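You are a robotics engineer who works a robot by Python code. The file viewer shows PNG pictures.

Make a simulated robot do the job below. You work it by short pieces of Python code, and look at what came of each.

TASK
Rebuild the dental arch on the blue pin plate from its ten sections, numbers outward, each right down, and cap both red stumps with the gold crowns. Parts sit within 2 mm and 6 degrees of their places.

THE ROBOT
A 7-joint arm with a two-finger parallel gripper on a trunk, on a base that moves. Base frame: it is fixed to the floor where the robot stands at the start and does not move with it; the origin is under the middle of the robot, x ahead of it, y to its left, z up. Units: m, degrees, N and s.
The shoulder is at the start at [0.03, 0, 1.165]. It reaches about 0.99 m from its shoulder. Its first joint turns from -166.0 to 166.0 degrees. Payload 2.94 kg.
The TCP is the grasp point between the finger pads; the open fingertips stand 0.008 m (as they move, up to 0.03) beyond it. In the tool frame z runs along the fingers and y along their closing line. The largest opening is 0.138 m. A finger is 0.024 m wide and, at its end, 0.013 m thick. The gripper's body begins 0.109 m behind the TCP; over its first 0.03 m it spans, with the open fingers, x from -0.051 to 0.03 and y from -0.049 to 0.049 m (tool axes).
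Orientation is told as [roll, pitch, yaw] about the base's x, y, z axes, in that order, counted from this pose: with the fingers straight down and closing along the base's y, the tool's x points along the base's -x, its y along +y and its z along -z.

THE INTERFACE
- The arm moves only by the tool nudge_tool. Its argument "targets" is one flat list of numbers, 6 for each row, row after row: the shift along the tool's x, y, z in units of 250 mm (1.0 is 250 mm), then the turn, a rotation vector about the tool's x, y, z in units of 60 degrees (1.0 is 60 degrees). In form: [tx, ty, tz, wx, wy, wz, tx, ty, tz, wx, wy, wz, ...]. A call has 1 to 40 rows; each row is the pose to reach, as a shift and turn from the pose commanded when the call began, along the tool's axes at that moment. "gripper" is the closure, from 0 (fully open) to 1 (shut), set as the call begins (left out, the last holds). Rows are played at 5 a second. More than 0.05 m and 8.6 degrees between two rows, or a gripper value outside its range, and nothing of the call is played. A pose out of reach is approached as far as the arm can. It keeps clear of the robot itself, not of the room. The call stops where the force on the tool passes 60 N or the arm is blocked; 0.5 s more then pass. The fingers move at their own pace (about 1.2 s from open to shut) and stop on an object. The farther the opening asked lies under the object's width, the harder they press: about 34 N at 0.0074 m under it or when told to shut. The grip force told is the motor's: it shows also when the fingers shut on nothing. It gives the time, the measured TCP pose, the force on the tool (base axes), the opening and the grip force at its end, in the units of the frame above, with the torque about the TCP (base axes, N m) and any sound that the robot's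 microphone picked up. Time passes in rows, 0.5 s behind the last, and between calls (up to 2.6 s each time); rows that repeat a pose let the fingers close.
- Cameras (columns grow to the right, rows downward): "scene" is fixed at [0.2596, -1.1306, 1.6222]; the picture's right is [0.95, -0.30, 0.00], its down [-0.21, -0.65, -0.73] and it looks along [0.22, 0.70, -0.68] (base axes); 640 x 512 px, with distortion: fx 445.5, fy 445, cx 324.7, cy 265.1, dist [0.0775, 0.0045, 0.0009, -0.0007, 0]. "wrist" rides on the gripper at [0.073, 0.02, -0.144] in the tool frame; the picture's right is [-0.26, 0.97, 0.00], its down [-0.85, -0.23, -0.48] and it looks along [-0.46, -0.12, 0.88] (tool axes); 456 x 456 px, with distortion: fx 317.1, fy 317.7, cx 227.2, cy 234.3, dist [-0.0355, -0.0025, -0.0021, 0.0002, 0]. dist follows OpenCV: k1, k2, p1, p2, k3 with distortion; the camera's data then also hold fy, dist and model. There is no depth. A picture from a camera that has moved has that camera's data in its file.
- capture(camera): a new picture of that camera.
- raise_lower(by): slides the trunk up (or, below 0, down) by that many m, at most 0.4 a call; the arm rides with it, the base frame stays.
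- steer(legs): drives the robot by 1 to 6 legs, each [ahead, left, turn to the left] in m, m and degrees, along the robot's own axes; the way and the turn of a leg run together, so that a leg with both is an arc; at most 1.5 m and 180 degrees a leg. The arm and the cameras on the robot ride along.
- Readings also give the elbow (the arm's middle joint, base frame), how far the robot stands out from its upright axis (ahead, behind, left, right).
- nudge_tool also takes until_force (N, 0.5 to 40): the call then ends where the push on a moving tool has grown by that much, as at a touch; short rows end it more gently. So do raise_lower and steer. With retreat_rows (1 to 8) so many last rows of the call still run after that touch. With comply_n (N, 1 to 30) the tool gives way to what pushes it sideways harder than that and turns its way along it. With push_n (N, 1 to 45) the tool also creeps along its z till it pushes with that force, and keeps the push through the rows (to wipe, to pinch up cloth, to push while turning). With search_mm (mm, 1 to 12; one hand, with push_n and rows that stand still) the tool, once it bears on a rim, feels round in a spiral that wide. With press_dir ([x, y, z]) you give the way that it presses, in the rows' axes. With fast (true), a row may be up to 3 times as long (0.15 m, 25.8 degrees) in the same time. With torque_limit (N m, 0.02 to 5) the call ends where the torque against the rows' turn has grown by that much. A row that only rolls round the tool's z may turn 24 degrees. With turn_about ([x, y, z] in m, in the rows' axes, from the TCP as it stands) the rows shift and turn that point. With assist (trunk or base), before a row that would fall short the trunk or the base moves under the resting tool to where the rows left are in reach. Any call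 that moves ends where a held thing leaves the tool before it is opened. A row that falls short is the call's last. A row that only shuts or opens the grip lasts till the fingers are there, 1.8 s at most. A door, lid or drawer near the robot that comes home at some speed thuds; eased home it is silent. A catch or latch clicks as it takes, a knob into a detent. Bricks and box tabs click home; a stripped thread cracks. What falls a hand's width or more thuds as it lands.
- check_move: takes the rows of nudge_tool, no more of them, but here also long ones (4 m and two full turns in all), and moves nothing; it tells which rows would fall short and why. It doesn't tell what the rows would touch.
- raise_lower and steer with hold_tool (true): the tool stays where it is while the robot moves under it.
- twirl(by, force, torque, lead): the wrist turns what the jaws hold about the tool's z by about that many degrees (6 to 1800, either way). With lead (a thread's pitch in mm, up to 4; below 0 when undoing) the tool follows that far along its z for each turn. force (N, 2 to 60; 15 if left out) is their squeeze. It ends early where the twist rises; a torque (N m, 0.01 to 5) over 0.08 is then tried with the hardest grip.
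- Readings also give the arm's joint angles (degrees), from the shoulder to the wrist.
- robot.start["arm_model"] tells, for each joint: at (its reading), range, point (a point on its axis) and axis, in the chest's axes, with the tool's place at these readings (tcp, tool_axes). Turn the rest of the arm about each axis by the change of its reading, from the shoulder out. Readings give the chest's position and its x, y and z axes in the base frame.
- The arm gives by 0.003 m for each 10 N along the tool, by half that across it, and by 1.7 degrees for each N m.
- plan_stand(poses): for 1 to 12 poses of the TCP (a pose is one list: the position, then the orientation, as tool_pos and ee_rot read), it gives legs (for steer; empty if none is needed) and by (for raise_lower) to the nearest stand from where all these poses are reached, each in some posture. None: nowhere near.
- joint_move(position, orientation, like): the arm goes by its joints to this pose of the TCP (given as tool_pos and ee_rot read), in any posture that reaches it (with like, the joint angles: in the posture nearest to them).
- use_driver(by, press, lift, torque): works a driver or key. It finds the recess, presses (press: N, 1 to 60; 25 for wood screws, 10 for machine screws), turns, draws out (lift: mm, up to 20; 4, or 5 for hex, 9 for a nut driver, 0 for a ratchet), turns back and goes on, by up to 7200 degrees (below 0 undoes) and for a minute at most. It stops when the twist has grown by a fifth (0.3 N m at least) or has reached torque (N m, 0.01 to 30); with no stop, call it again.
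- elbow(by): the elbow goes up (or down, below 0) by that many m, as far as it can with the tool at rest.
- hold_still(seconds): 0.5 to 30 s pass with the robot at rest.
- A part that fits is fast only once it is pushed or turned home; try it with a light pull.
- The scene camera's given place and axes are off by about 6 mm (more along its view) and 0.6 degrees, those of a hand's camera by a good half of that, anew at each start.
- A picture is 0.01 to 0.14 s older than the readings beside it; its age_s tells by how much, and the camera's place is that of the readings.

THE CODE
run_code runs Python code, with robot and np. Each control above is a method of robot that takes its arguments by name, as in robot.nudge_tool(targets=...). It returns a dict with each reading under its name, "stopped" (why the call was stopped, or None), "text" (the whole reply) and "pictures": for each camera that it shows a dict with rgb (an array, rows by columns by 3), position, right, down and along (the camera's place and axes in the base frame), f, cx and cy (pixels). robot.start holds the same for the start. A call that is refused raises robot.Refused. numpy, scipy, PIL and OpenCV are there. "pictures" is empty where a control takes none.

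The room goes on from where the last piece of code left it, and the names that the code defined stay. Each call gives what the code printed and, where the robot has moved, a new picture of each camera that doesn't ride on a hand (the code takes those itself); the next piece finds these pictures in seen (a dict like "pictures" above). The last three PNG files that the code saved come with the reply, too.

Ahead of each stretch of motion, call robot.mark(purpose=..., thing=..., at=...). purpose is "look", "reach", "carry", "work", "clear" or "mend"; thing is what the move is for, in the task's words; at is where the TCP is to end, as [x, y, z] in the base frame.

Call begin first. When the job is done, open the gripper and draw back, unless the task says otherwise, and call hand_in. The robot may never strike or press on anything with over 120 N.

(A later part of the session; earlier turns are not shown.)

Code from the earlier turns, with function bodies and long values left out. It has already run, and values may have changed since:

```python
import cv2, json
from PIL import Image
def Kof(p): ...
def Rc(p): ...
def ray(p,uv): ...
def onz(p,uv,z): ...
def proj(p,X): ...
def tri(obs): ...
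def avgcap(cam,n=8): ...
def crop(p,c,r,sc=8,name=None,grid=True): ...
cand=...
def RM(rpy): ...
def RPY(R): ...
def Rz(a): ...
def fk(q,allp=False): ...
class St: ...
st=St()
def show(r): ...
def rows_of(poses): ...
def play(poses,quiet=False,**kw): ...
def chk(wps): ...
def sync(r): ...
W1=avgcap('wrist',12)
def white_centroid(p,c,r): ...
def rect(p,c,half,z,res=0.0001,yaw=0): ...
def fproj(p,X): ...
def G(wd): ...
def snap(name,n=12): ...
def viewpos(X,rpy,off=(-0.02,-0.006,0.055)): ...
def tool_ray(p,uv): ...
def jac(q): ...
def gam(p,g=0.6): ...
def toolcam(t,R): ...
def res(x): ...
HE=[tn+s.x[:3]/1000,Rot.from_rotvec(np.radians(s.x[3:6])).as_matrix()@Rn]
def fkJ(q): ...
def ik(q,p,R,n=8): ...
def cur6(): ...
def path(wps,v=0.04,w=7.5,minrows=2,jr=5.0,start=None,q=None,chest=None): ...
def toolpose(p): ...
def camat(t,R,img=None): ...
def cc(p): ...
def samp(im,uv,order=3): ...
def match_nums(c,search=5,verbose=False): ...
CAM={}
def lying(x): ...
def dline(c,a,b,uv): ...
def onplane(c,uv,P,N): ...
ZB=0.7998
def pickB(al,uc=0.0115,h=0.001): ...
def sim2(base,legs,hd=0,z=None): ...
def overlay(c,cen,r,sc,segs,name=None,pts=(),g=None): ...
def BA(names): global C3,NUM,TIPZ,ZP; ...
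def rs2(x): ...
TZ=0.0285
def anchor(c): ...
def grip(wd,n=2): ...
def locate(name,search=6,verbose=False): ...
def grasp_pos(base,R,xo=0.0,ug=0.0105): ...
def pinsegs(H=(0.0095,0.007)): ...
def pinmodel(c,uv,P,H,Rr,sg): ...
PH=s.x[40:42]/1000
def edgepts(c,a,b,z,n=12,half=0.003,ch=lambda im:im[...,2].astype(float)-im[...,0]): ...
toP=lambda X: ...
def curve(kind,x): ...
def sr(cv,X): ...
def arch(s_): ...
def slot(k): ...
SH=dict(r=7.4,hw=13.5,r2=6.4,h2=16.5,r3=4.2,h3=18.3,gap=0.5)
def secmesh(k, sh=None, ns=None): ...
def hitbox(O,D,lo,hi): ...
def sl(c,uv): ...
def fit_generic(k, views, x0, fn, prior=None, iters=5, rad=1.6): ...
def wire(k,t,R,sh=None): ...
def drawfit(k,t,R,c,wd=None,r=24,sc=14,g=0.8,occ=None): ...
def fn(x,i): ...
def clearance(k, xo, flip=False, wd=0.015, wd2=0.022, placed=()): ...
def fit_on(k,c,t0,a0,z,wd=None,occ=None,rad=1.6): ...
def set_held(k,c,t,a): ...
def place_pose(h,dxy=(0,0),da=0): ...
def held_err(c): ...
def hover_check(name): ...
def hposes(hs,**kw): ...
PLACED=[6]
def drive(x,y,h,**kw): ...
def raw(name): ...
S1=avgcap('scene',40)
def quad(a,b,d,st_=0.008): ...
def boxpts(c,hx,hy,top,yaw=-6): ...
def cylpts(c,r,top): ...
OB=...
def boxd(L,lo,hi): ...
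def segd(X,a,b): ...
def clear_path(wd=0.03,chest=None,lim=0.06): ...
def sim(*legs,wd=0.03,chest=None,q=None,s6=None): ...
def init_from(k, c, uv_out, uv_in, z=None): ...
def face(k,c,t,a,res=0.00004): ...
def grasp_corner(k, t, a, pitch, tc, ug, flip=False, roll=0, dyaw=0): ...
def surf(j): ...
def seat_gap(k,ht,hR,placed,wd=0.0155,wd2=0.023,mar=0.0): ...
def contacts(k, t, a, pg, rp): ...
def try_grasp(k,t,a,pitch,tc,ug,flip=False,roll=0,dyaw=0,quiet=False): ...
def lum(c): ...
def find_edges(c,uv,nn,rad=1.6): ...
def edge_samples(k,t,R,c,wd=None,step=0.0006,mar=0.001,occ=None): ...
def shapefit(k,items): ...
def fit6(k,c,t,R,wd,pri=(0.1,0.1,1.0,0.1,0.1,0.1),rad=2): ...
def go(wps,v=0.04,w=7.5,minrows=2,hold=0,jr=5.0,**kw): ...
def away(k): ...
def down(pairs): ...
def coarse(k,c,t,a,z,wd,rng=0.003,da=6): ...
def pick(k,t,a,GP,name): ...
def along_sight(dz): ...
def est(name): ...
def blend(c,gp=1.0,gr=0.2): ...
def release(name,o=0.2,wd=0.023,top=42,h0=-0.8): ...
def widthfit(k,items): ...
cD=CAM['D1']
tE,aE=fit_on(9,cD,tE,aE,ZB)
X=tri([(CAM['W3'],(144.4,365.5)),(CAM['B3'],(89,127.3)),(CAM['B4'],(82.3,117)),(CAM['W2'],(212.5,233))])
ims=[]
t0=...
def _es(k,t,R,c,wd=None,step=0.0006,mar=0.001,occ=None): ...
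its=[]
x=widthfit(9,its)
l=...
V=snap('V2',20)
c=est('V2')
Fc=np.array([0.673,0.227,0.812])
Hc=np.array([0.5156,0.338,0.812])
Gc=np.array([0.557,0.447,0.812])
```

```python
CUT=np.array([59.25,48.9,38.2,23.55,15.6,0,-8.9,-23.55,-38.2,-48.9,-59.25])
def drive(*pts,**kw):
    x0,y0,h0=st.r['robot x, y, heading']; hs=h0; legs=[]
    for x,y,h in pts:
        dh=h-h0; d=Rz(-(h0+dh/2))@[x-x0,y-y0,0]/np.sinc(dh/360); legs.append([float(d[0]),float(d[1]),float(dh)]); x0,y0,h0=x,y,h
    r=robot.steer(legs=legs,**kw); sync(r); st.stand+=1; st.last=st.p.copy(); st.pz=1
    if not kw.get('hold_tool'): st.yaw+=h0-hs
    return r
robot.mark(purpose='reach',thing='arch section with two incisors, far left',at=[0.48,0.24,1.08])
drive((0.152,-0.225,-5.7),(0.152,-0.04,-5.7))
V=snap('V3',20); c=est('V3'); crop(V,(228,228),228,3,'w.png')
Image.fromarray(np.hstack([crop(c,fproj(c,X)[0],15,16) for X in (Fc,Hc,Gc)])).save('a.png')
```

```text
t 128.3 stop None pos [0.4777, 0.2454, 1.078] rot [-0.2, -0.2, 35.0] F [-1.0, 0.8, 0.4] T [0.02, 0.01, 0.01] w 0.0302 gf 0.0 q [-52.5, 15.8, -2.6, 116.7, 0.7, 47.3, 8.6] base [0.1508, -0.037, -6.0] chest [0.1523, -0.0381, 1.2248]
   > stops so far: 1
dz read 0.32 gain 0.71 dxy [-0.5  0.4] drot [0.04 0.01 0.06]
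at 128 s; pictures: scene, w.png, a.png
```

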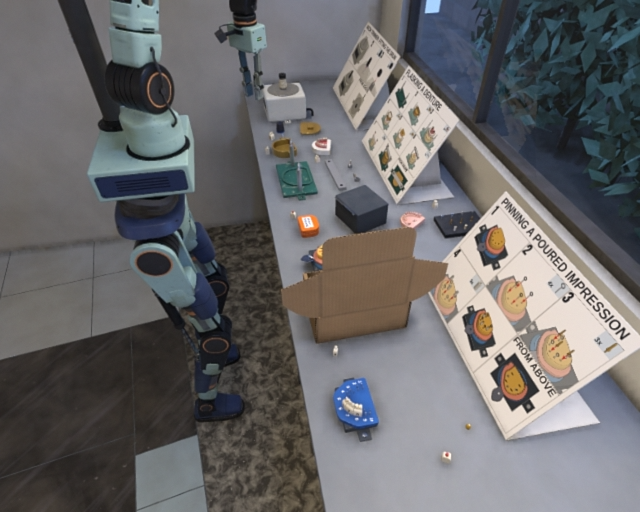

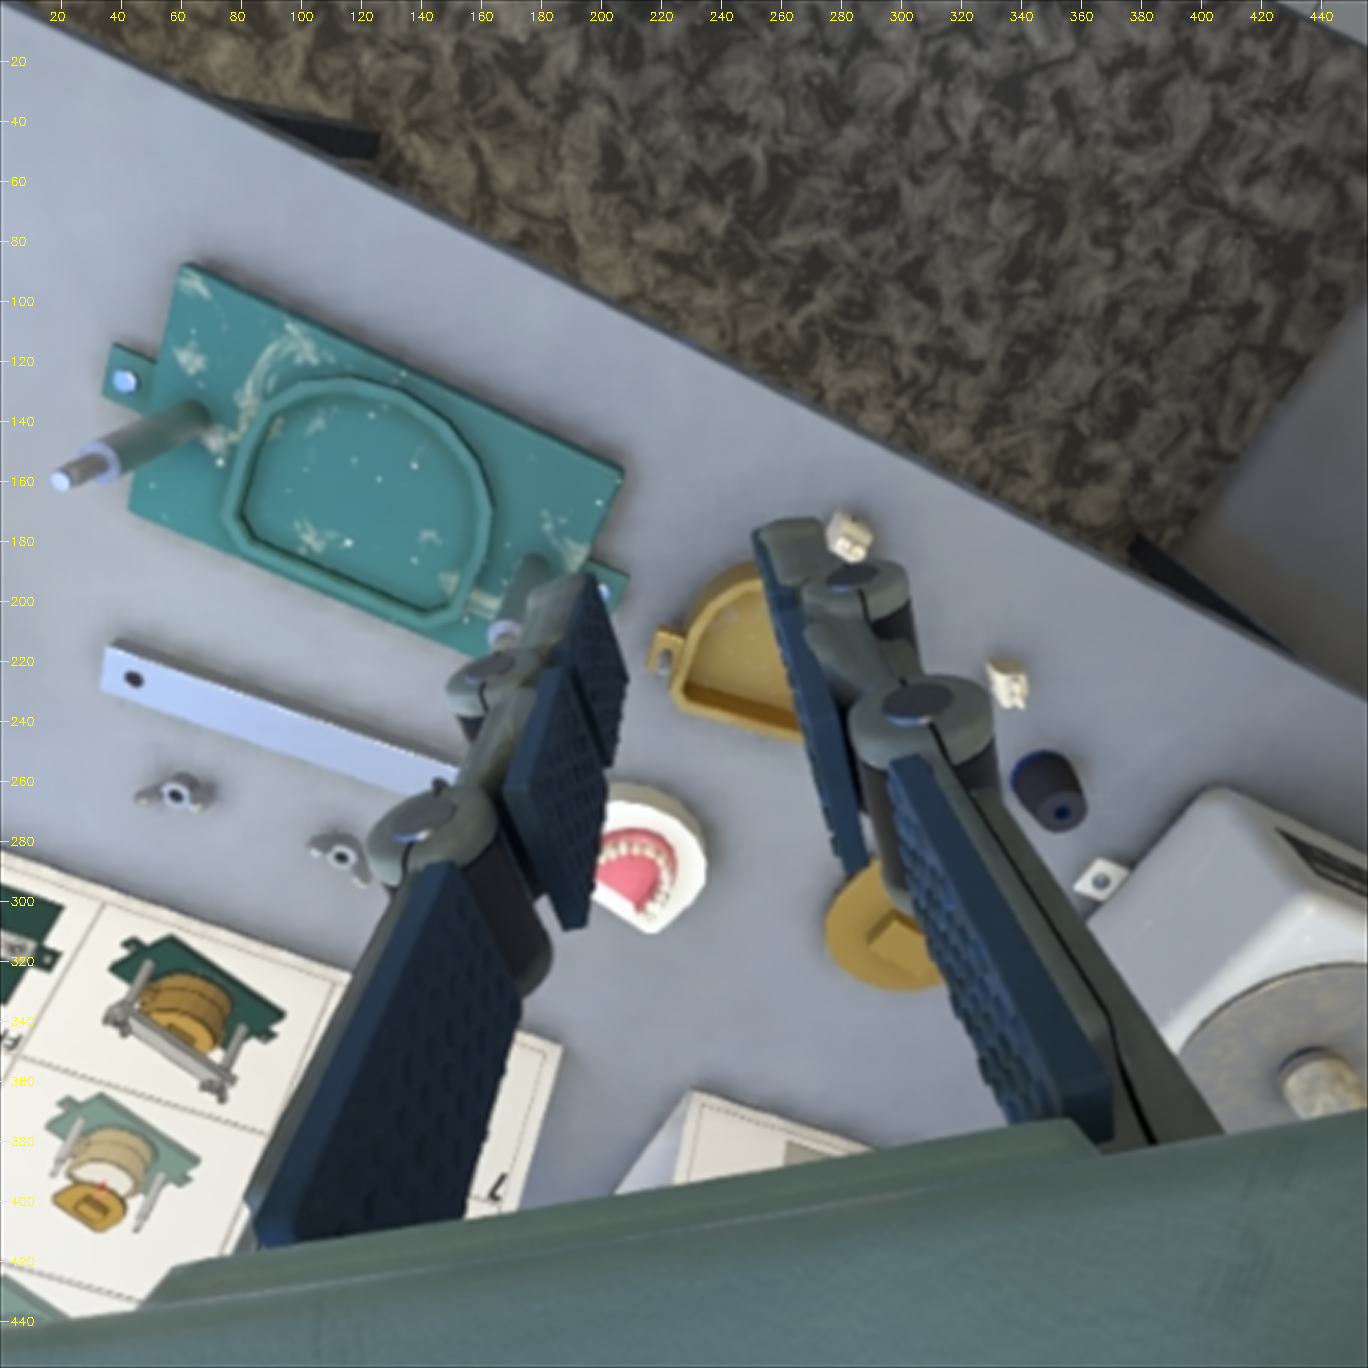

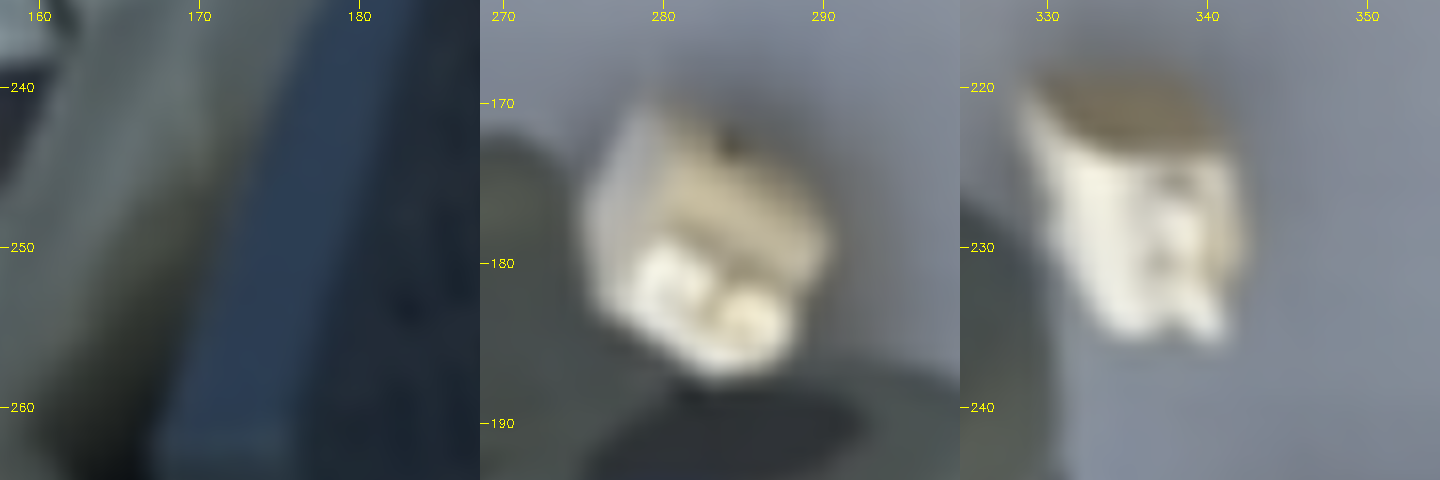

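```python
t,a=init_from(5,c,(328,219),(339,218.5)); tG,aG=coarse(5,c,t,a,ZB,None,0.002,9)
t,a=init_from(3,c,(278.7,169),(274.7,177.5)); tH,aH=coarse(3,c,t,a,ZB,None,0.002,9)
Image.fromarray(np.hstack([drawfit(5,tG,Rz(aG),c,None,16,18),drawfit(3,tH,Rz(aH),c,None,16,18)])).save('a.png')
b=onz(c,(346,258),ZB); print('drum',b,onplane(c,(354,270),b,np.array([0.7,0.7,0]))); print('trimmer corner',onz(c,(405,261),ZB),'brass',[onz(c,u,0.822) for u in[(250,191),(230,212),(226,235),(266,247)]])
OB['drum']=cylpts(b,0.016,0.84)
GP=dict(pitch=0,tc=-0.0045,ug=0.0105,flip=True)
for tc in(-0.0035,-0.0042,-0.005):
    for ug in(0.009,0.0105): try_grasp(5,tG,aG,0,tc,ug,flip=True)
for pitch in(-10,-15):
    for tc in(0.019,0.0183):
        for ug in(0.0085,0.0095): try_grasp(5,tG,aG,pitch,tc,ug,flip=True)
```

```text
edge length 16.2
fit [555.47 439.62 -53.05] rms 0.29 n 43 sd [0.14 0.2  0.9 ]
edge length 12.8
fit [516.3  335.77 168.72] rms 0.41 n 32 sd [0.18 0.16 1.39]
drum [0.6026 0.4883 0.7998] [0.6018 0.4891 0.8333]
trimmer corner [0.5755 0.5813 0.7998] brass [array([0.543 , 0.2997, 0.822 ]), array([0.5807, 0.2852, 0.822 ]), array([0.6164, 0.2922, 0.822 ]), array([0.6154, 0.3538, 0.822 ])]
(0, -0.0035, 0.009, 0, 0) width 15.8  t-5.1..-4.8 u9.4..13.9 t-2.5..2.1 u9.4..13.9 stands high by {'pin3i': -1.5}
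(0, -0.0035, 0.0105, 0, 0) width 15.8  t-5.1..-4.8 u10.9..13.9 t-2.5..2.1 u10.9..13.9 stands high by {'pin3i': -3.0}
(0, -0.0042, 0.009, 0, 0) width 15.8  t-5.1..4.3 u9.4..13.9 t-2.5..2.1 u9.4..13.9 stands high by {'pin3i': -1.5}
(0, -0.0042, 0.0105, 0, 0) width 15.8  t-5.1..4.3 u10.9..13.9 t-2.5..2.1 u10.9..13.9 stands high by {'pin3i': -3.0}
(0, -0.005, 0.009, 0, 0) width 15.8  t-5.1..4.3 u9.4..13.9 t-2.5..2.1 u9.4..13.9 stands high by {6: 5.0, 'pin3i': -1.5}
(0, -0.005, 0.0105, 0, 0) width 15.8  t-5.1..4.3 u10.9..13.9 t-2.5..2.1 u10.9..13.9 stands high by {6: 3.5, 'pin3i': -3.0}
(-10, 0.019, 0.0085, 0, 0) width 15.8  t-5.1..4.3 u11.3..13.9 t-2.5..2.1 u11.8..13.9 stands high by {'pin3i': -1.0}
(-10, 0.019, 0.0095, 0, 0) width 15.8  t-5.1..4.3 u12.3..13.9 t-2.5..2.1 u12.8..13.9 stands high by {'pin3i': -2.0}
(-10, 0.0183, 0.0085, 0, 0) width 15.8  t-5.1..4.3 u10.9..13.9 t-2.5..2.1 u11.3..13.9 stands high by {6: 1.0, 'pin3i': -1.0}
(-10, 0.0183, 0.0095, 0, 0) width 15.8  t-5.1..4.3 u12.3..13.9 t-2.5..2.1 u12.3..13.9 stands high by {6: -0.0, 'pin3i': -2.0}
(-15, 0.019, 0.0085, 0, 0) width 15.8  t-5.1..-4.8 u12.3..13.9 t-2.5..1.0 u13.2..13.9 stands high by {'pin3i': -0.8}
(-15, 0.019, 0.0095, 0, 0) width 15.6  t-5.1..-4.8 u13.7..13.9 t-4.0..-1.0 u13.7..14.4 stands high by {'pin3i': -1.8}
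(-15, 0.0183, 0.0085, 0, 0) width 15.8  t-5.1..-4.8 u12.3..13.9 t-2.5..1.0 u12.8..13.9 stands high by {'pin3i': -1.0}
(-15, 0.0183, 0.0095, 0, 0) width 15.7  t-5.1..-4.8 u13.2..13.9 t-3.5..-0.5 u13.7..14.3 stands high by {'pin3i': -2.0}
at 128 s; pictures: a.png
```

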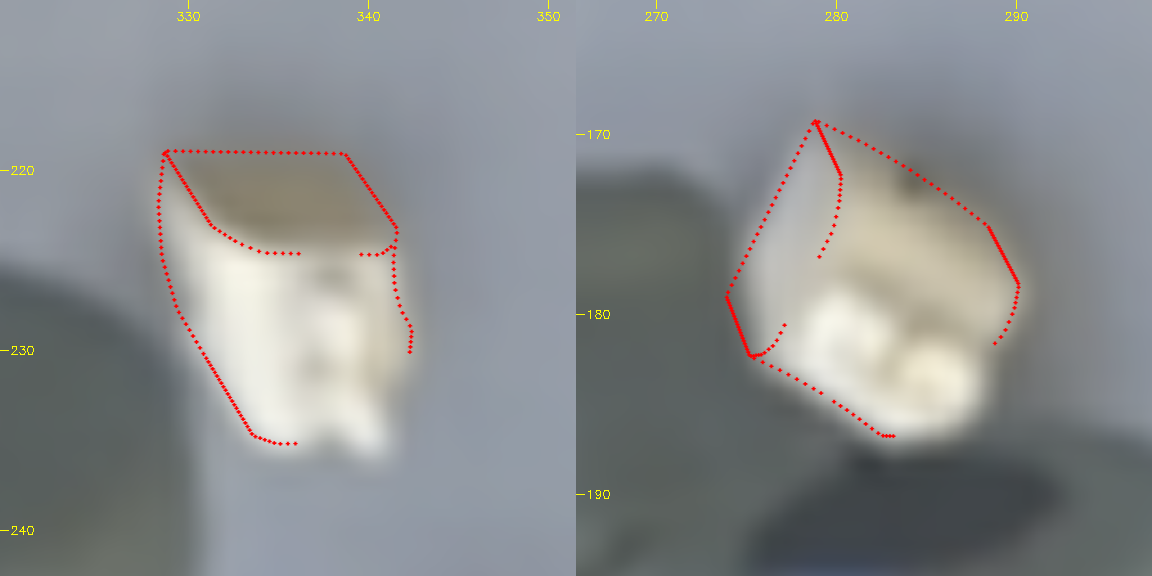

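```python
GP=dict(pitch=0,tc=-0.0034,ug=0.0098,flip=True)
pg,rp,ht,hR=try_grasp(5,tG,aG,**GP); l=[(pg+[-0.012,-0.03,0.11],rp),(pg+[0,0,0.03],rp)]; sim(l,[(pg,rp)])
robot.mark(purpose='reach',thing='arch section 5',at=pg.tolist())
go(l)
snap('G2'); c=est('G2'); t,a=coarse(5,c,tG,aG,ZB,0.03); Image.fromarray(drawfit(5,t,Rz(a),c,0.03)).save('a.png'); crop(c,(228,228),228,3,'w.png');
```

```text
(0, -0.0034, 0.0098, 0, 0) width 15.8  t-5.1..-4.8 u9.9..13.9 t-2.5..2.1 u9.9..13.9 stands high by {'pin3i': -2.3}
13 rows q [-59.  61.  -1.  74.   1.  44.  15.] margin [105.  57. 144.  30. 163.  68. 157.] elbow [0.38 0.22 1.37] err 0.0001
   clear: {'brass': (0.02, 'tip', 148), 'drum': (0.047, 'tip', 149)}
4 rows q [-59.  65.  -1.  73.   1.  42.  15.] margin [105.  53. 146.  71. 163.  71. 157.] elbow [0.39 0.23 1.35] err 0.0001
   clear: {'brass': (0.014, 'finger', 149), 'drum': (0.046, 'finger', 124)}
t 131.4 stop None pos [0.5473, 0.4364, 0.8671] rot [0.2, 0.1, 37.2] F [-0.8, 0.2, 0.1] T [-0.01, -0.02, 0.03] w 0.0302 gf 0.1 q [-58.1, 61.6, 0.3, 74.2, -0.1, 44.2, 15.3] base [0.1508, -0.0367, -6.0] chest [0.1523, -0.0376, 1.2248]
   > joints allow a turn about the tool's z of: [190.0, -220.0]
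   > stops so far: 1
   meas-cmd mm [-1.2  1.5 -1. ]
dz read -0.86 gain 0.62 dxy [-0.   1.3] drot [0.11 0.13 0.21]
fit [554.38 439.38 -51.11] rms 0.36 n 77 sd [0.07 0.08 0.61]
at 131 s; pictures: scene, a.png, w.png
```

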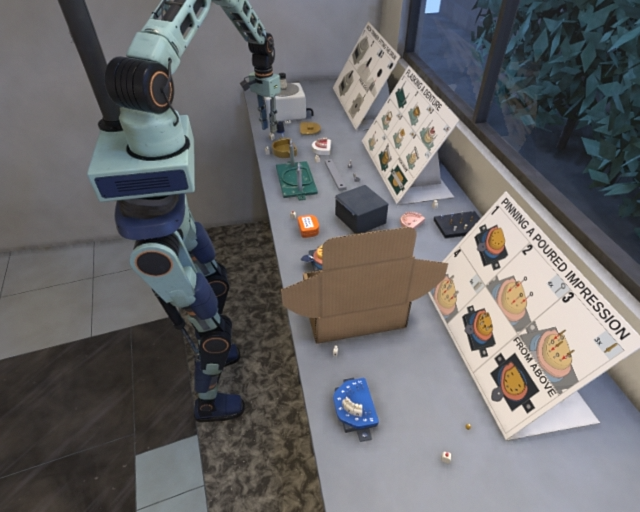

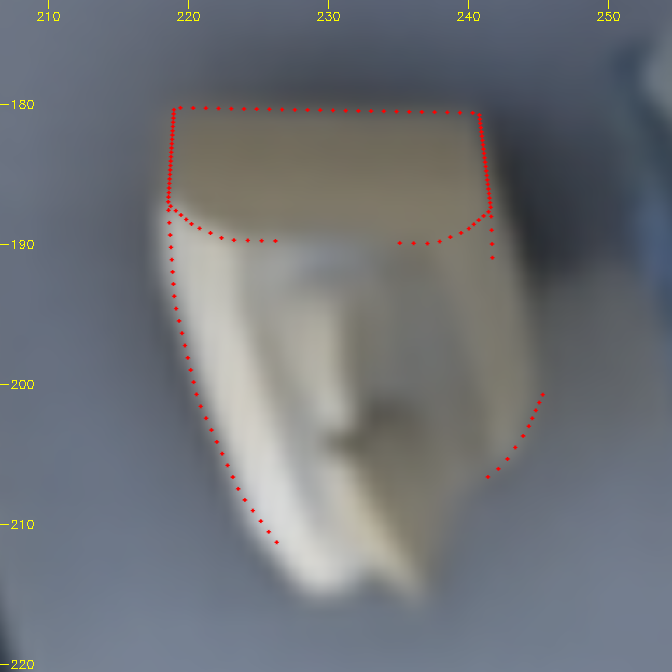

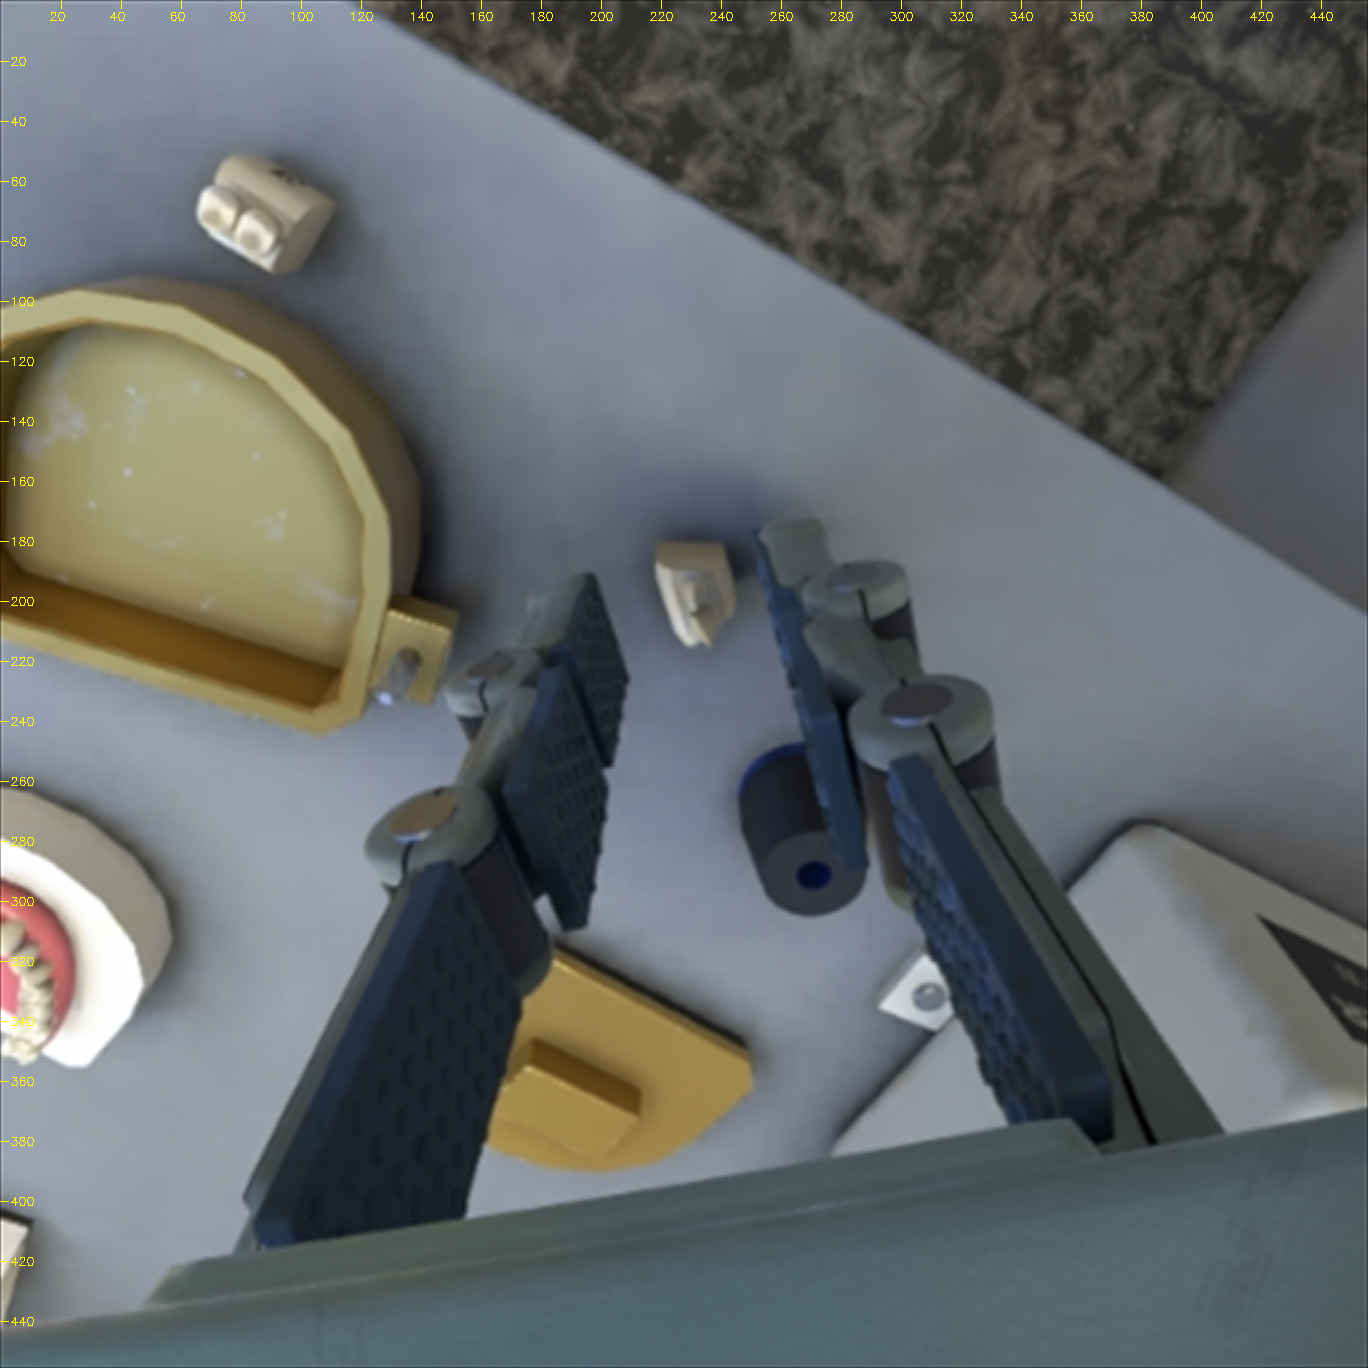

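```python
c=pick(5,t,a,GP,'G3')
tH,aH=coarse(3,CAM['G2'],tH+t-tG,aH,ZB,None,0.002,6)
t0=onz(CAM['W2'],(357.5,128.3),0.812); t0[2]=ZB; ims=[cv2.resize(face(3,CAM['G2'],tH,aH),(360,360))]
for n in('W2','W0','B5'):
    tA,aA=coarse(4,CAM[n],t0,250,ZB,None,0.003,12); ims.append(drawfit(4,tA,Rz(aA),CAM[n],None,15,12))
Image.fromarray(np.hstack(ims)).save('b.png')
```

```text
(0, -0.0034, 0.0098, 0, 0) width 15.8  t-5.1..-4.8 u9.9..13.9 t-2.5..2.1 u9.9..13.9 stands high by {'pin3i': -2.3}
t 134.4 stop None pos [0.5463, 0.4353, 0.8388] rot [0.2, 0.0, 39.1] F [0.1, -0.4, 0.3] T [-0.03, -0.02, -0.01] w 0.0152 gf 24.9 q [-58.0, 64.8, 0.7, 73.0, -0.7, 42.2, 13.8] base [0.1508, -0.0367, -6.0] chest [0.1516, -0.038, 1.2251]
   > mean force: [0.06, 0.0, 0.06]
   > joints allow a turn about the tool's z of: [190.0, -220.0]
   > stops so far: 1
   meas-cmd mm [-1.3  0.9  0.7]
dz read 0.66 gain 0.4 dxy [-1.2  0.9] drot [0.12 0.11 0.23]
fit [555.16 439.5  -52.58] rms 0.18 n 36 sd [0.15 0.16 1.22]
fit6 [-0.03  0.02  0.    0.25  0.11  0.24] rms 0.15 n 36 sd [0.22 0.18 0.4  0.56 0.9  1.04]
in hand [-0.0091 -0.001   0.0386] planned [-0.0084 -0.0004  0.0383] yaw vs plan [ 0.02 -0.16 -1.7 ] {'pin3i': -2.5}
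fit [515.34 336.08 169.48] rms 0.26 n 95 sd [0.04 0.04 0.33]
fit [ 467.87 -579.87  238.34] rms 0.41 n 20 sd [0.37 0.41 2.46]
fit [ 465.33 -583.42  242.06] rms 0.3 n 29 sd [0.35 0.22 3.05]
fit [ 464.92 -584.02  240.67] rms 0.18 n 37 sd [0.12 0.65 1.02]
at 134 s; pictures: scene, a.png, b.png
```

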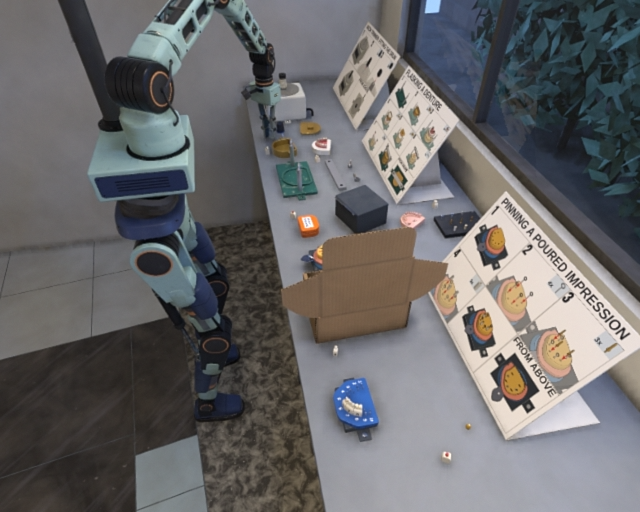

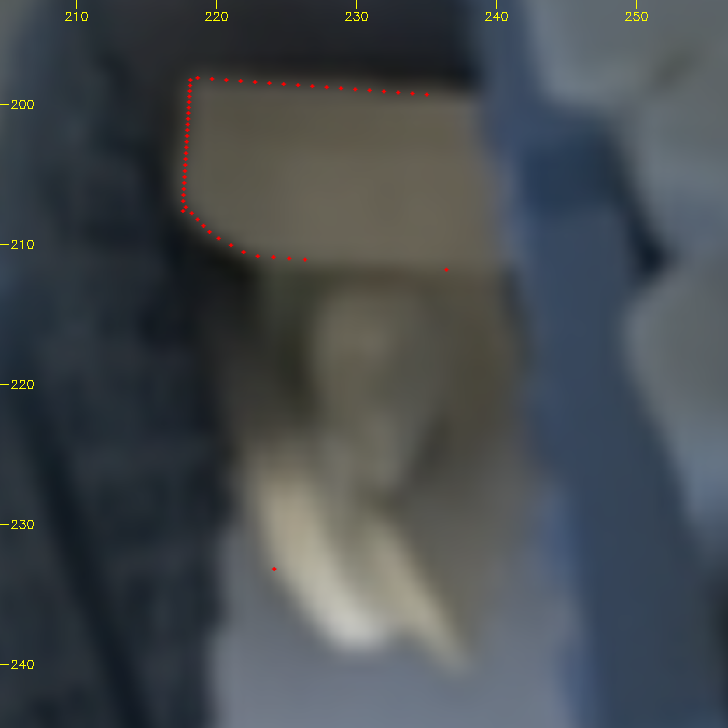

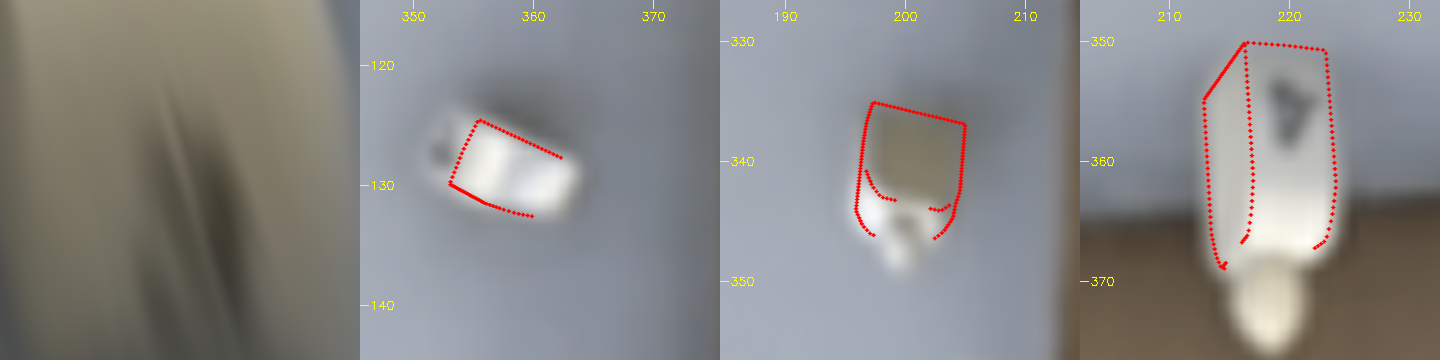

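```python
tA=np.array([0.465,-0.5835,ZB]); aA=240.7
PLACED.append(5)
for GP in [dict(pitch=-35,tc=0.0,ug=0.009,roll=-7,dyaw=4),dict(pitch=-40,tc=-0.0005,ug=0.009,roll=-6,dyaw=4),dict(pitch=-45,tc=-0.001,ug=0.009,roll=-4,dyaw=3),dict(pitch=-50,tc=-0.0015,ug=0.009,roll=-3,dyaw=2.5)]:
    pgA,rpA,_,_=try_grasp(4,tA,aA,**GP)
    q=ik([30,60,40,100,-40,70,-110],Rz(6)@(pgA-[0.152,-0.5,1.225]),Rz(6)@RM(rpA),50)
    sim([(pgA,rpA)],wd=0.024,chest=(np.array([0.152,-0.5,1.225]),Rz(-6)),q=q,s6=np.r_[pgA-0.03*RM(rpA)[:,2],rpA])
PLACED.remove(5)
GPA=dict(pitch=-40,tc=-0.0005,ug=0.009,roll=-6,dyaw=4); pgA,rpA,_,_=try_grasp(4,tA,aA,quiet=True,**GPA)
st.pyaw=-120; ph,rp=place_pose(0.033,away(5)*1.3)
l1=[(st.p+[0,0,0.07],(0,0,38)),((0.54,0.25,1.07),(0,0,5)),((0.55,0.0,1.20),(0,0,-40)),((0.50,-0.19,1.225),(0,0,-80))]
sim(l1,wd=0.016); q1=st.Q[-1]
for yb in(-0.45,-0.55):
    print(yb)
    sim([(ph+[0.005,-0.01,0.15],rp+[0,0,10]),(ph,rp)],[((0.46,-0.74,0.97),(0,0,-90)),((0.49,-0.72,0.98),(0,-10,40)),(pgA-0.05*RM(rpA)[:,2]+[0,0,0.02],rpA)],[(pgA,rpA)],[(pgA-0.05*RM(rpA)[:,2]+[0,0,0.02],rpA),((0.47,-0.70,0.95),(-6,-35,90)),((0.425,-0.715,0.87),(-6,-40,37))],wd=0.024,chest=(np.array([0.152,yb,1.225]),Rz(-6)),q=q1,s6=np.r_[0.50,-0.19+yb+0.037,1.225,0,0,-80])
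```

```text
(-35, 0.0, 0.009, -7, 4) width 15.5  t-1.3..0.9 u8.5..9.4 t-3.0..2.8 u12.8..14.0 stands high by {5: -1.0}
4 rows q [  53.   71.   44.  106.  -41.   61. -144.] margin [110.  47. 101.  41. 123.  50.  27.] elbow [ 0.38 -0.79  1.32] err 0.0
   clear: {'lid': (0.007, 'finger', 112), 'box': (0.004, 'tip', 148)}
(-40, -0.0005, 0.009, -6, 4) width 15.5  t-1.6..0.9 u8.5..9.9 t-3.0..2.8 u12.3..14.0 stands high by {6: -3.8, 5: -1.3}
4 rows q [  51.   74.   43.  101.  -38.   67. -145.] margin [113.  44. 102.  46. 126.  44.  25.] elbow [ 0.39 -0.79  1.3 ] err 0.0
   clear: {'lid': (0.009, 'finger', 92), 'box': (0.005, 'tip', 149)}
(-45, -0.001, 0.009, -4, 3) width 15.3  t-2.2..1.4 u9.0..11.3 t-3.0..2.8 u11.3..14.0 stands high by {6: -0.5, 7: -4.0, 5: -0.0}
4 rows q [  48.   77.   42.   95.  -36.   74. -146.] margin [116.  41. 103.  52. 128.  38.  25.] elbow [ 0.41 -0.78  1.28] err 0.0
   clear: {'lid': (0.011, 'finger', 149), 'box': (0.004, 'tip', 148)}
(-50, -0.0015, 0.009, -3, 2.5) width 15.2  t-2.5..1.8 u9.0..12.8 t-3.0..2.8 u10.9..14.0 stands high by {6: 2.0, 7: -0.8, 5: 1.5}
4 rows q [  46.   80.   42.   89.  -34.   80. -147.] margin [118.  38. 104.  58. 130.  31.  24.] elbow [ 0.42 -0.77  1.26] err 0.0
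   clear: {'lid': (0.014, 'finger', 149), 'box': (0.005, 'tip', 149)}
26 rows q [-24.  -5. -41. 114.  -3.  70.  59.] margin [106.  53. 106.  33. 159.  45. 113.] elbow [ 0.18 -0.06  1.59] err 0.0
   clear: {'brass': (0.019, 'finger', 0), 'drum': (0.048, 'finger', 0)}
-0.45
14 rows q [ 14.  39. -26. 129.  48.  22.  32.] margin [140.  79.  97.  18. 116.  45. 114.] elbow [ 0.41 -0.55  1.49] err 0.0
   clear: {'lid': (0.044, 'cam', 148)}
40 rows q [  43.   62.   28.   92.  -20.   73. -165.] margin [104.  56. 114.  18. 116.  42.   7.] elbow [ 0.41 -0.69  1.37] err 0.0
   clear: {'lid': (0.019, 'finger', 149), 'box': (0.02, 'tip', 149)}
6 rows q [  43.   67.   26.   96.  -22.   65. -163.] margin [121.  51. 119.  51. 142.  42.   7.] elbow [ 0.42 -0.7   1.34] err 0.0
   clear: {'lid': (0.008, 'finger', 124), 'box': (0.004, 'tip', 144)}
24 rows q [  99.   58.   31.  126.   34.   20. -153.] margin [ 65.  51. 116.  21. 130.  41.   7.] elbow [ 0.11 -0.77  1.39] err 0.0
   clear: {'lid': (0.007, 'finger', 4), 'box': (0.005, 'tip', 0)}
-0.55
16 rows q [ 10.  33. -15. 140.  46.  11.  46.] margin [140.  79. 102.   7. 118.  45. 100.] elbow [ 0.4  -0.62  1.51] err 0.0
   clear: {'lid': (0.044, 'cam', 148)}
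41 rows q [  41.   62.   37.  102.  -22.   66. -151.] margin [104.  56. 110.   7. 118.  49.  21.] elbow [ 0.42 -0.78  1.37] err 0.0
   clear: {'lid': (0.019, 'finger', 149), 'box': (0.02, 'tip', 149)}
6 rows q [  39.   68.   34.  104.  -25.   58. -149.] margin [123.  50. 110.  43. 139.  49.  21.] elbow [ 0.44 -0.78  1.33] err 0.0
   clear: {'lid': (0.008, 'finger', 124), 'box': (0.004, 'tip', 144)}
26 rows q [ 108.   65.   40.  142.   19.   -0. -142.] margin [ 56.  50. 107.   5. 139.  48.  21.] elbow [ 0.06 -0.87  1.35] err 0.0001
   clear: {'lid': (0.007, 'finger', 4), 'box': (0.005, 'tip', 0)}
at 134 s; pictures: none, as the robot has not moved
```

```python
robot.mark(purpose='carry',thing='arch section 5',at=place_pose(0)[0].tolist())
l1[-1]=((0.53,-0.19,1.225),(0,0,-80))
go(l1); r=drive((0.10,-0.52,-6)); assert not r['stopped']
l=[(ph+[0.005,-0.01,0.15],rp+[0,0,10]),(ph,rp)]; sim(l,wd=0.016)
go(l)
def hover_check(name,refit=True):
    snap(name); c=locate(name,8); t,R=held_err(c); wd=st.r['gripper_width']
    if refit:
        fn=lambda x,i:(t+R@np.r_[x[:2]/1000,0],R@Rz(x[2]),SH)
        x,e,n,sd=fit_generic(st.k,[(c,wd,None)],[0.01,0.01,0.01],fn,lambda x:x*[0.5,0.3,0.2]); print('in-hand refit',x.round(2),round(e,2),round(n),sd.round(2)); st.refit=x
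    p,a=slot(st.k); Vv=secmesh(st.k)[0]@Rz(a).T+p
    o1=overlay(c,(228,200),90,4,[np.r_[Vv[:,0],Vv[::-1,7],Vv[:1,0]]]+pinsegs(PH)[2*st.k-2:2*st.k]); o2=drawfit(st.k,t,R,c,wd,30,12)
    Image.fromarray(np.hstack([o1,o2])).save('a.png'); return c
c=hover_check('P5')
```

```text
t 140.1 stop None pos [0.5281, -0.1883, 1.2238] rot [0.0, 0.2, -80.0] F [0.2, 0.4, 0.2] T [0.0, 0.04, 0.01] w 0.0152 gf 24.6 q [-21.2, 0.4, -38.5, 109.8, 0.4, 69.8, 56.7] base [0.1508, -0.0367, -6.0] chest [0.1517, -0.038, 1.2249]
   > joints allow a turn about the tool's z of: [110.0, -220.0]
   > stops so far: 1
   meas-cmd mm [-1.9  1.7 -1.2]
t 144.8 stop None pos [0.4784, -0.669, 1.2243] rot [0.0, 0.0, -80.1] F [-0.1, 0.4, 0.0] T [-0.04, -0.01, -0.02] w 0.0152 gf 25.4 q [-21.2, 0.5, -38.5, 109.8, 0.4, 69.9, 56.6] base [0.0995, -0.5181, -6.2] chest [0.1011, -0.5162, 1.2239]
   > stops so far: 1
12 rows q [  4.  38. -22. 129.  42.  20.  51.] margin [143.  80. 104.  18. 122.  45. 109.] elbow [ 0.37 -0.58  1.49] err 0.0
   clear: {'lid': (0.044, 'cam', 148)}
t 147.7 stop None pos [0.4455, -0.7039, 0.897] rot [0.4, 0.2, -119.3] F [-0.7, -0.4, 0.3] T [-0.03, 0.04, 0.04] w 0.0152 gf 24.8 q [5.3, 37.7, -21.1, 129.2, 42.2, 19.3, 50.4] base [0.0995, -0.5182, -6.2] chest [0.1011, -0.5167, 1.2239]
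   > joints allow a turn about the tool's z of: [150.0, -320.0]
   > stops so far: 1
   meas-cmd mm [-1.6 -0.1 -0.7]
locate [1, 2, 3, 4, 9, 10] d [-0.73 -0.77 -0.57  0.01 -0.   -0.02] rms px 0.05
  true [ 0.4448 -0.7047  0.8966] [   0.37    0.16 -119.32] true-cmd mm [-2.33 -0.88 -1.13] deg [ 0.03 -0.26 -0.17]
section vs place (out,tang,up) mm [ 1.98  0.67 31.85] rot [-0.15  0.21 -0.17]
in-hand refit [-0.16 -0.04  0.89] 0.28 34 [0.14 0.07 0.88]
at 148 s; pictures: scene, a.png
```

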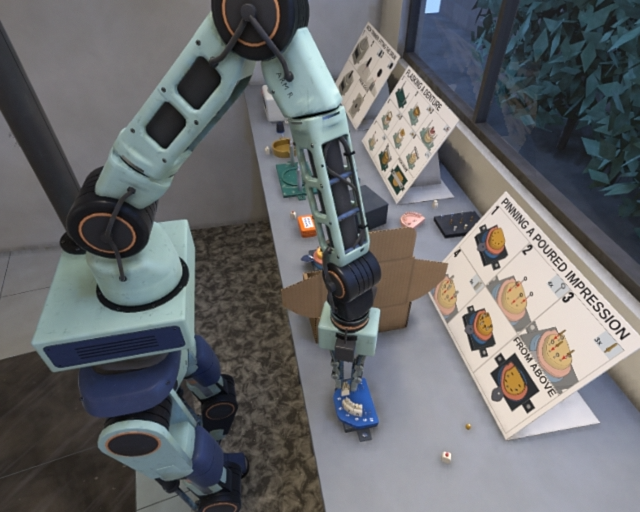

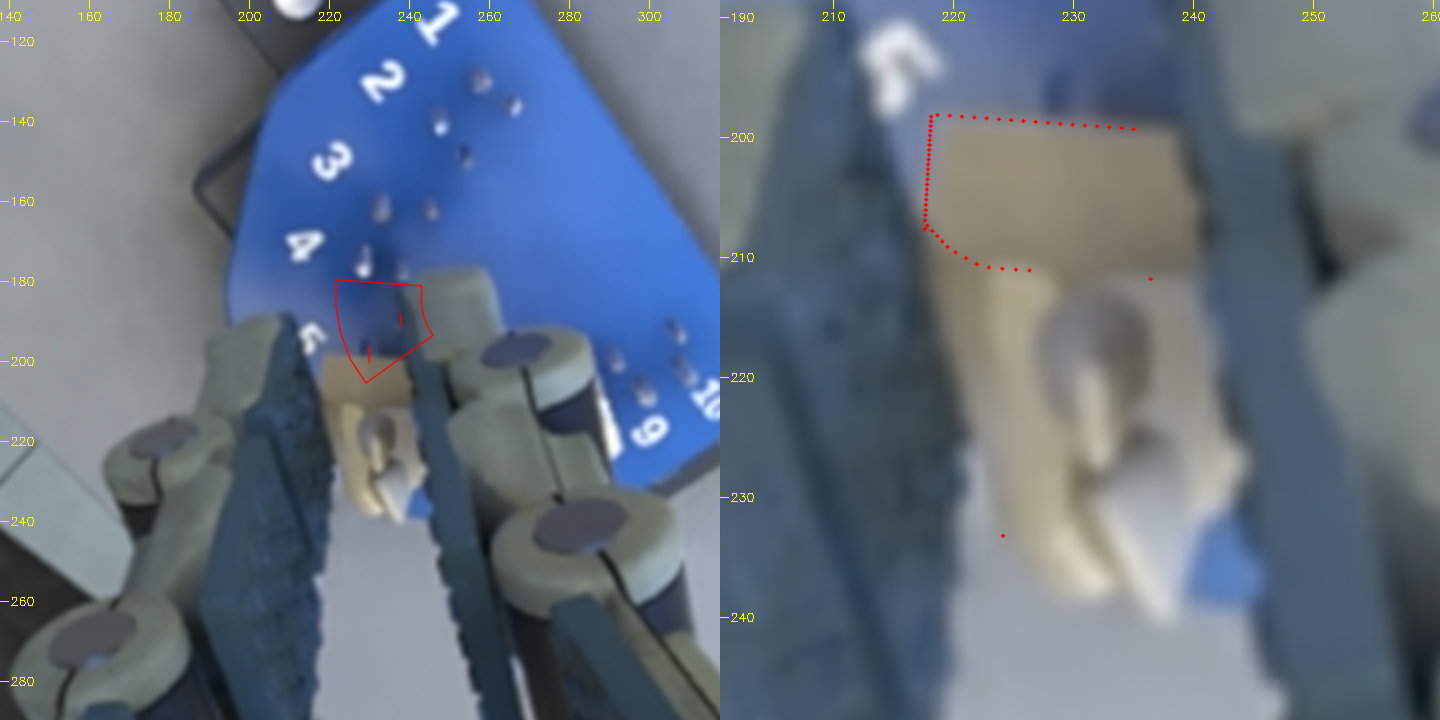

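```python
def adjust(dr,dt,da): st.ht=st.ht+st.hR@[dr/1000,dt/1000,0]; st.hR=st.hR@Rz(da)
adjust(-0.25,0,0.5)
blend(c,0.75)
r=play(down([(28,1.0),(23,1.0),(18.5,0.7),(15.5,0.3),(13,0.1),(11.8,0.1),(11.5,0.1)]),until_force=4)
c=hover_check('P5b')
```

```text
t 149.2 stop None pos [0.4474, -0.7044, 0.8764] rot [-0.1, 0.1, -119.9] F [-0.1, 1.2, -0.1] T [-0.02, 0.04, -0.02] w 0.0152 gf 25.4 q [7.2, 41.0, -18.6, 127.8, 44.0, 17.7, 49.6] base [0.0995, -0.5182, -6.2] chest [0.101, -0.5167, 1.2239]
   > joints allow a turn about the tool's z of: [150.0, -330.0]
   > stops so far: 1
   meas-cmd mm [0.5 0.6 0.2]
locate [1, 2, 3, 4, 9, 10] d [-0.84 -0.97 -0.45  0.02  0.01  0.05] rms px 0.04
  true [ 0.447  -0.7047  0.8769] [  -0.13    0.08 -119.78] true-cmd mm [0.15 0.25 0.62] deg [ 0.2   0.22 -0.13]
section vs place (out,tang,up) mm [ 0.26 -0.42 12.11] rot [-0.06 -0.29 -0.13]
in-hand refit [ 0.04 -0.13  0.94] 0.19 34 [0.15 0.07 0.92]
at 149 s; pictures: scene, a.png
```

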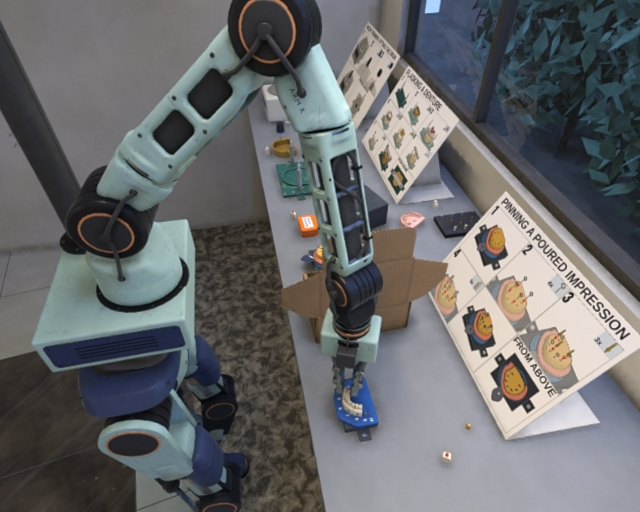

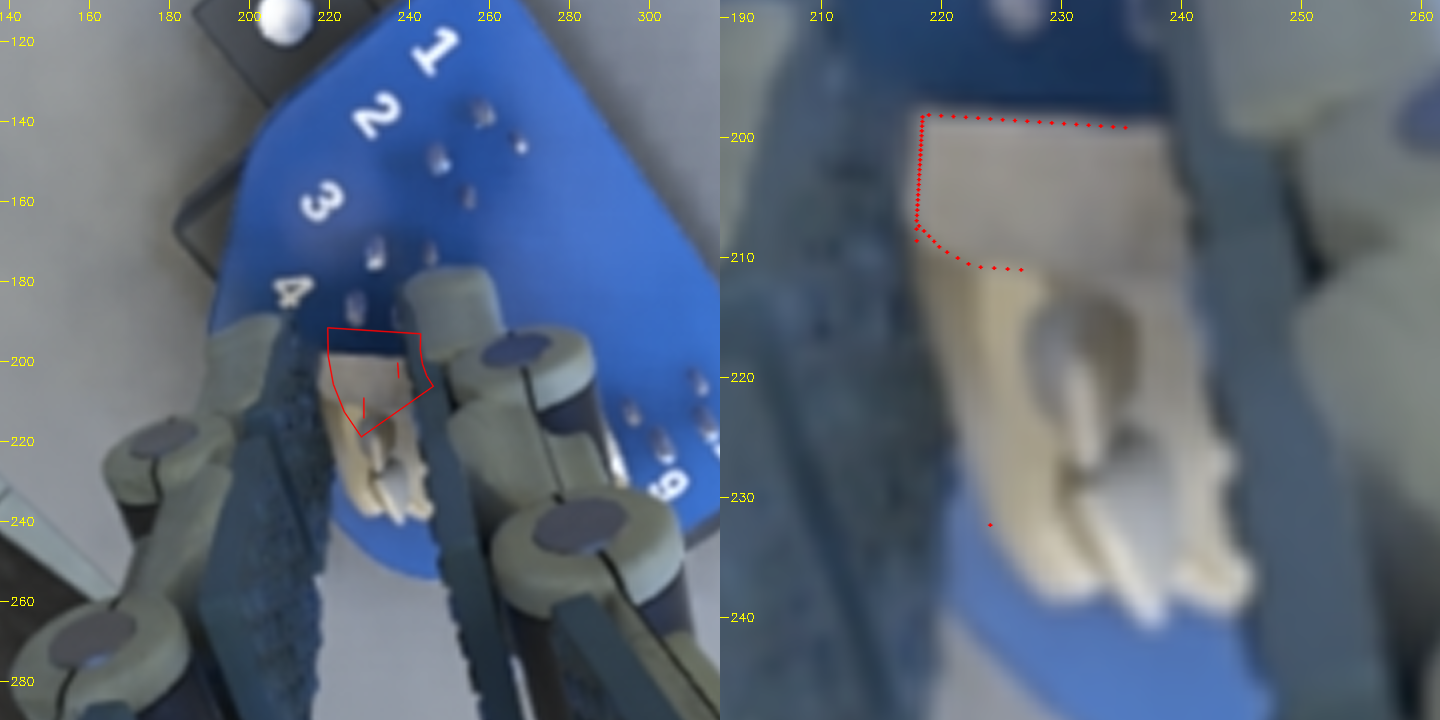

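```python
adjust(0,0,0.5); blend(c,0.7)
def insert(name,o=0.05,f=6,hs=(11,10,8.7,7.3,6,4.5,3,1.5,0,-1.2,-1.6)):
    r=play(down([(h,o) for h in hs]),until_force=f); return hover_check(name,False)
c=insert('P5c')
```

```text
t 151.6 stop None pos [0.4471, -0.7042, 0.8653] rot [0.2, 0.2, -120.1] F [-0.1, 0.4, 3.7] T [-0.03, 0.05, 0.04] w 0.0152 gf 25.2 q [9.4, 42.6, -16.1, 127.5, 45.6, 15.4, 48.1] base [0.0994, -0.5182, -6.2] chest [0.1008, -0.5166, 1.2239]
   > joints allow a turn about the tool's z of: [150.0, -330.0]
   > stops so far: 1
   meas-cmd mm [0.2 0.8 2.2]
locate [1, 2, 3, 10] d [-0.17 -1.28 -0.36  0.    0.   -0.04] rms px 0.02
  true [ 0.4469 -0.7049  0.8648] [   0.15    0.17 -120.14] true-cmd mm [0.03 0.16 1.7 ] deg [ 0.14 -0.07  0.01]
section vs place (out,tang,up) mm [ 0.09 -0.3   0.08] rot [-0.16 -0.01  0.01]
at 152 s; pictures: scene, a.png
```

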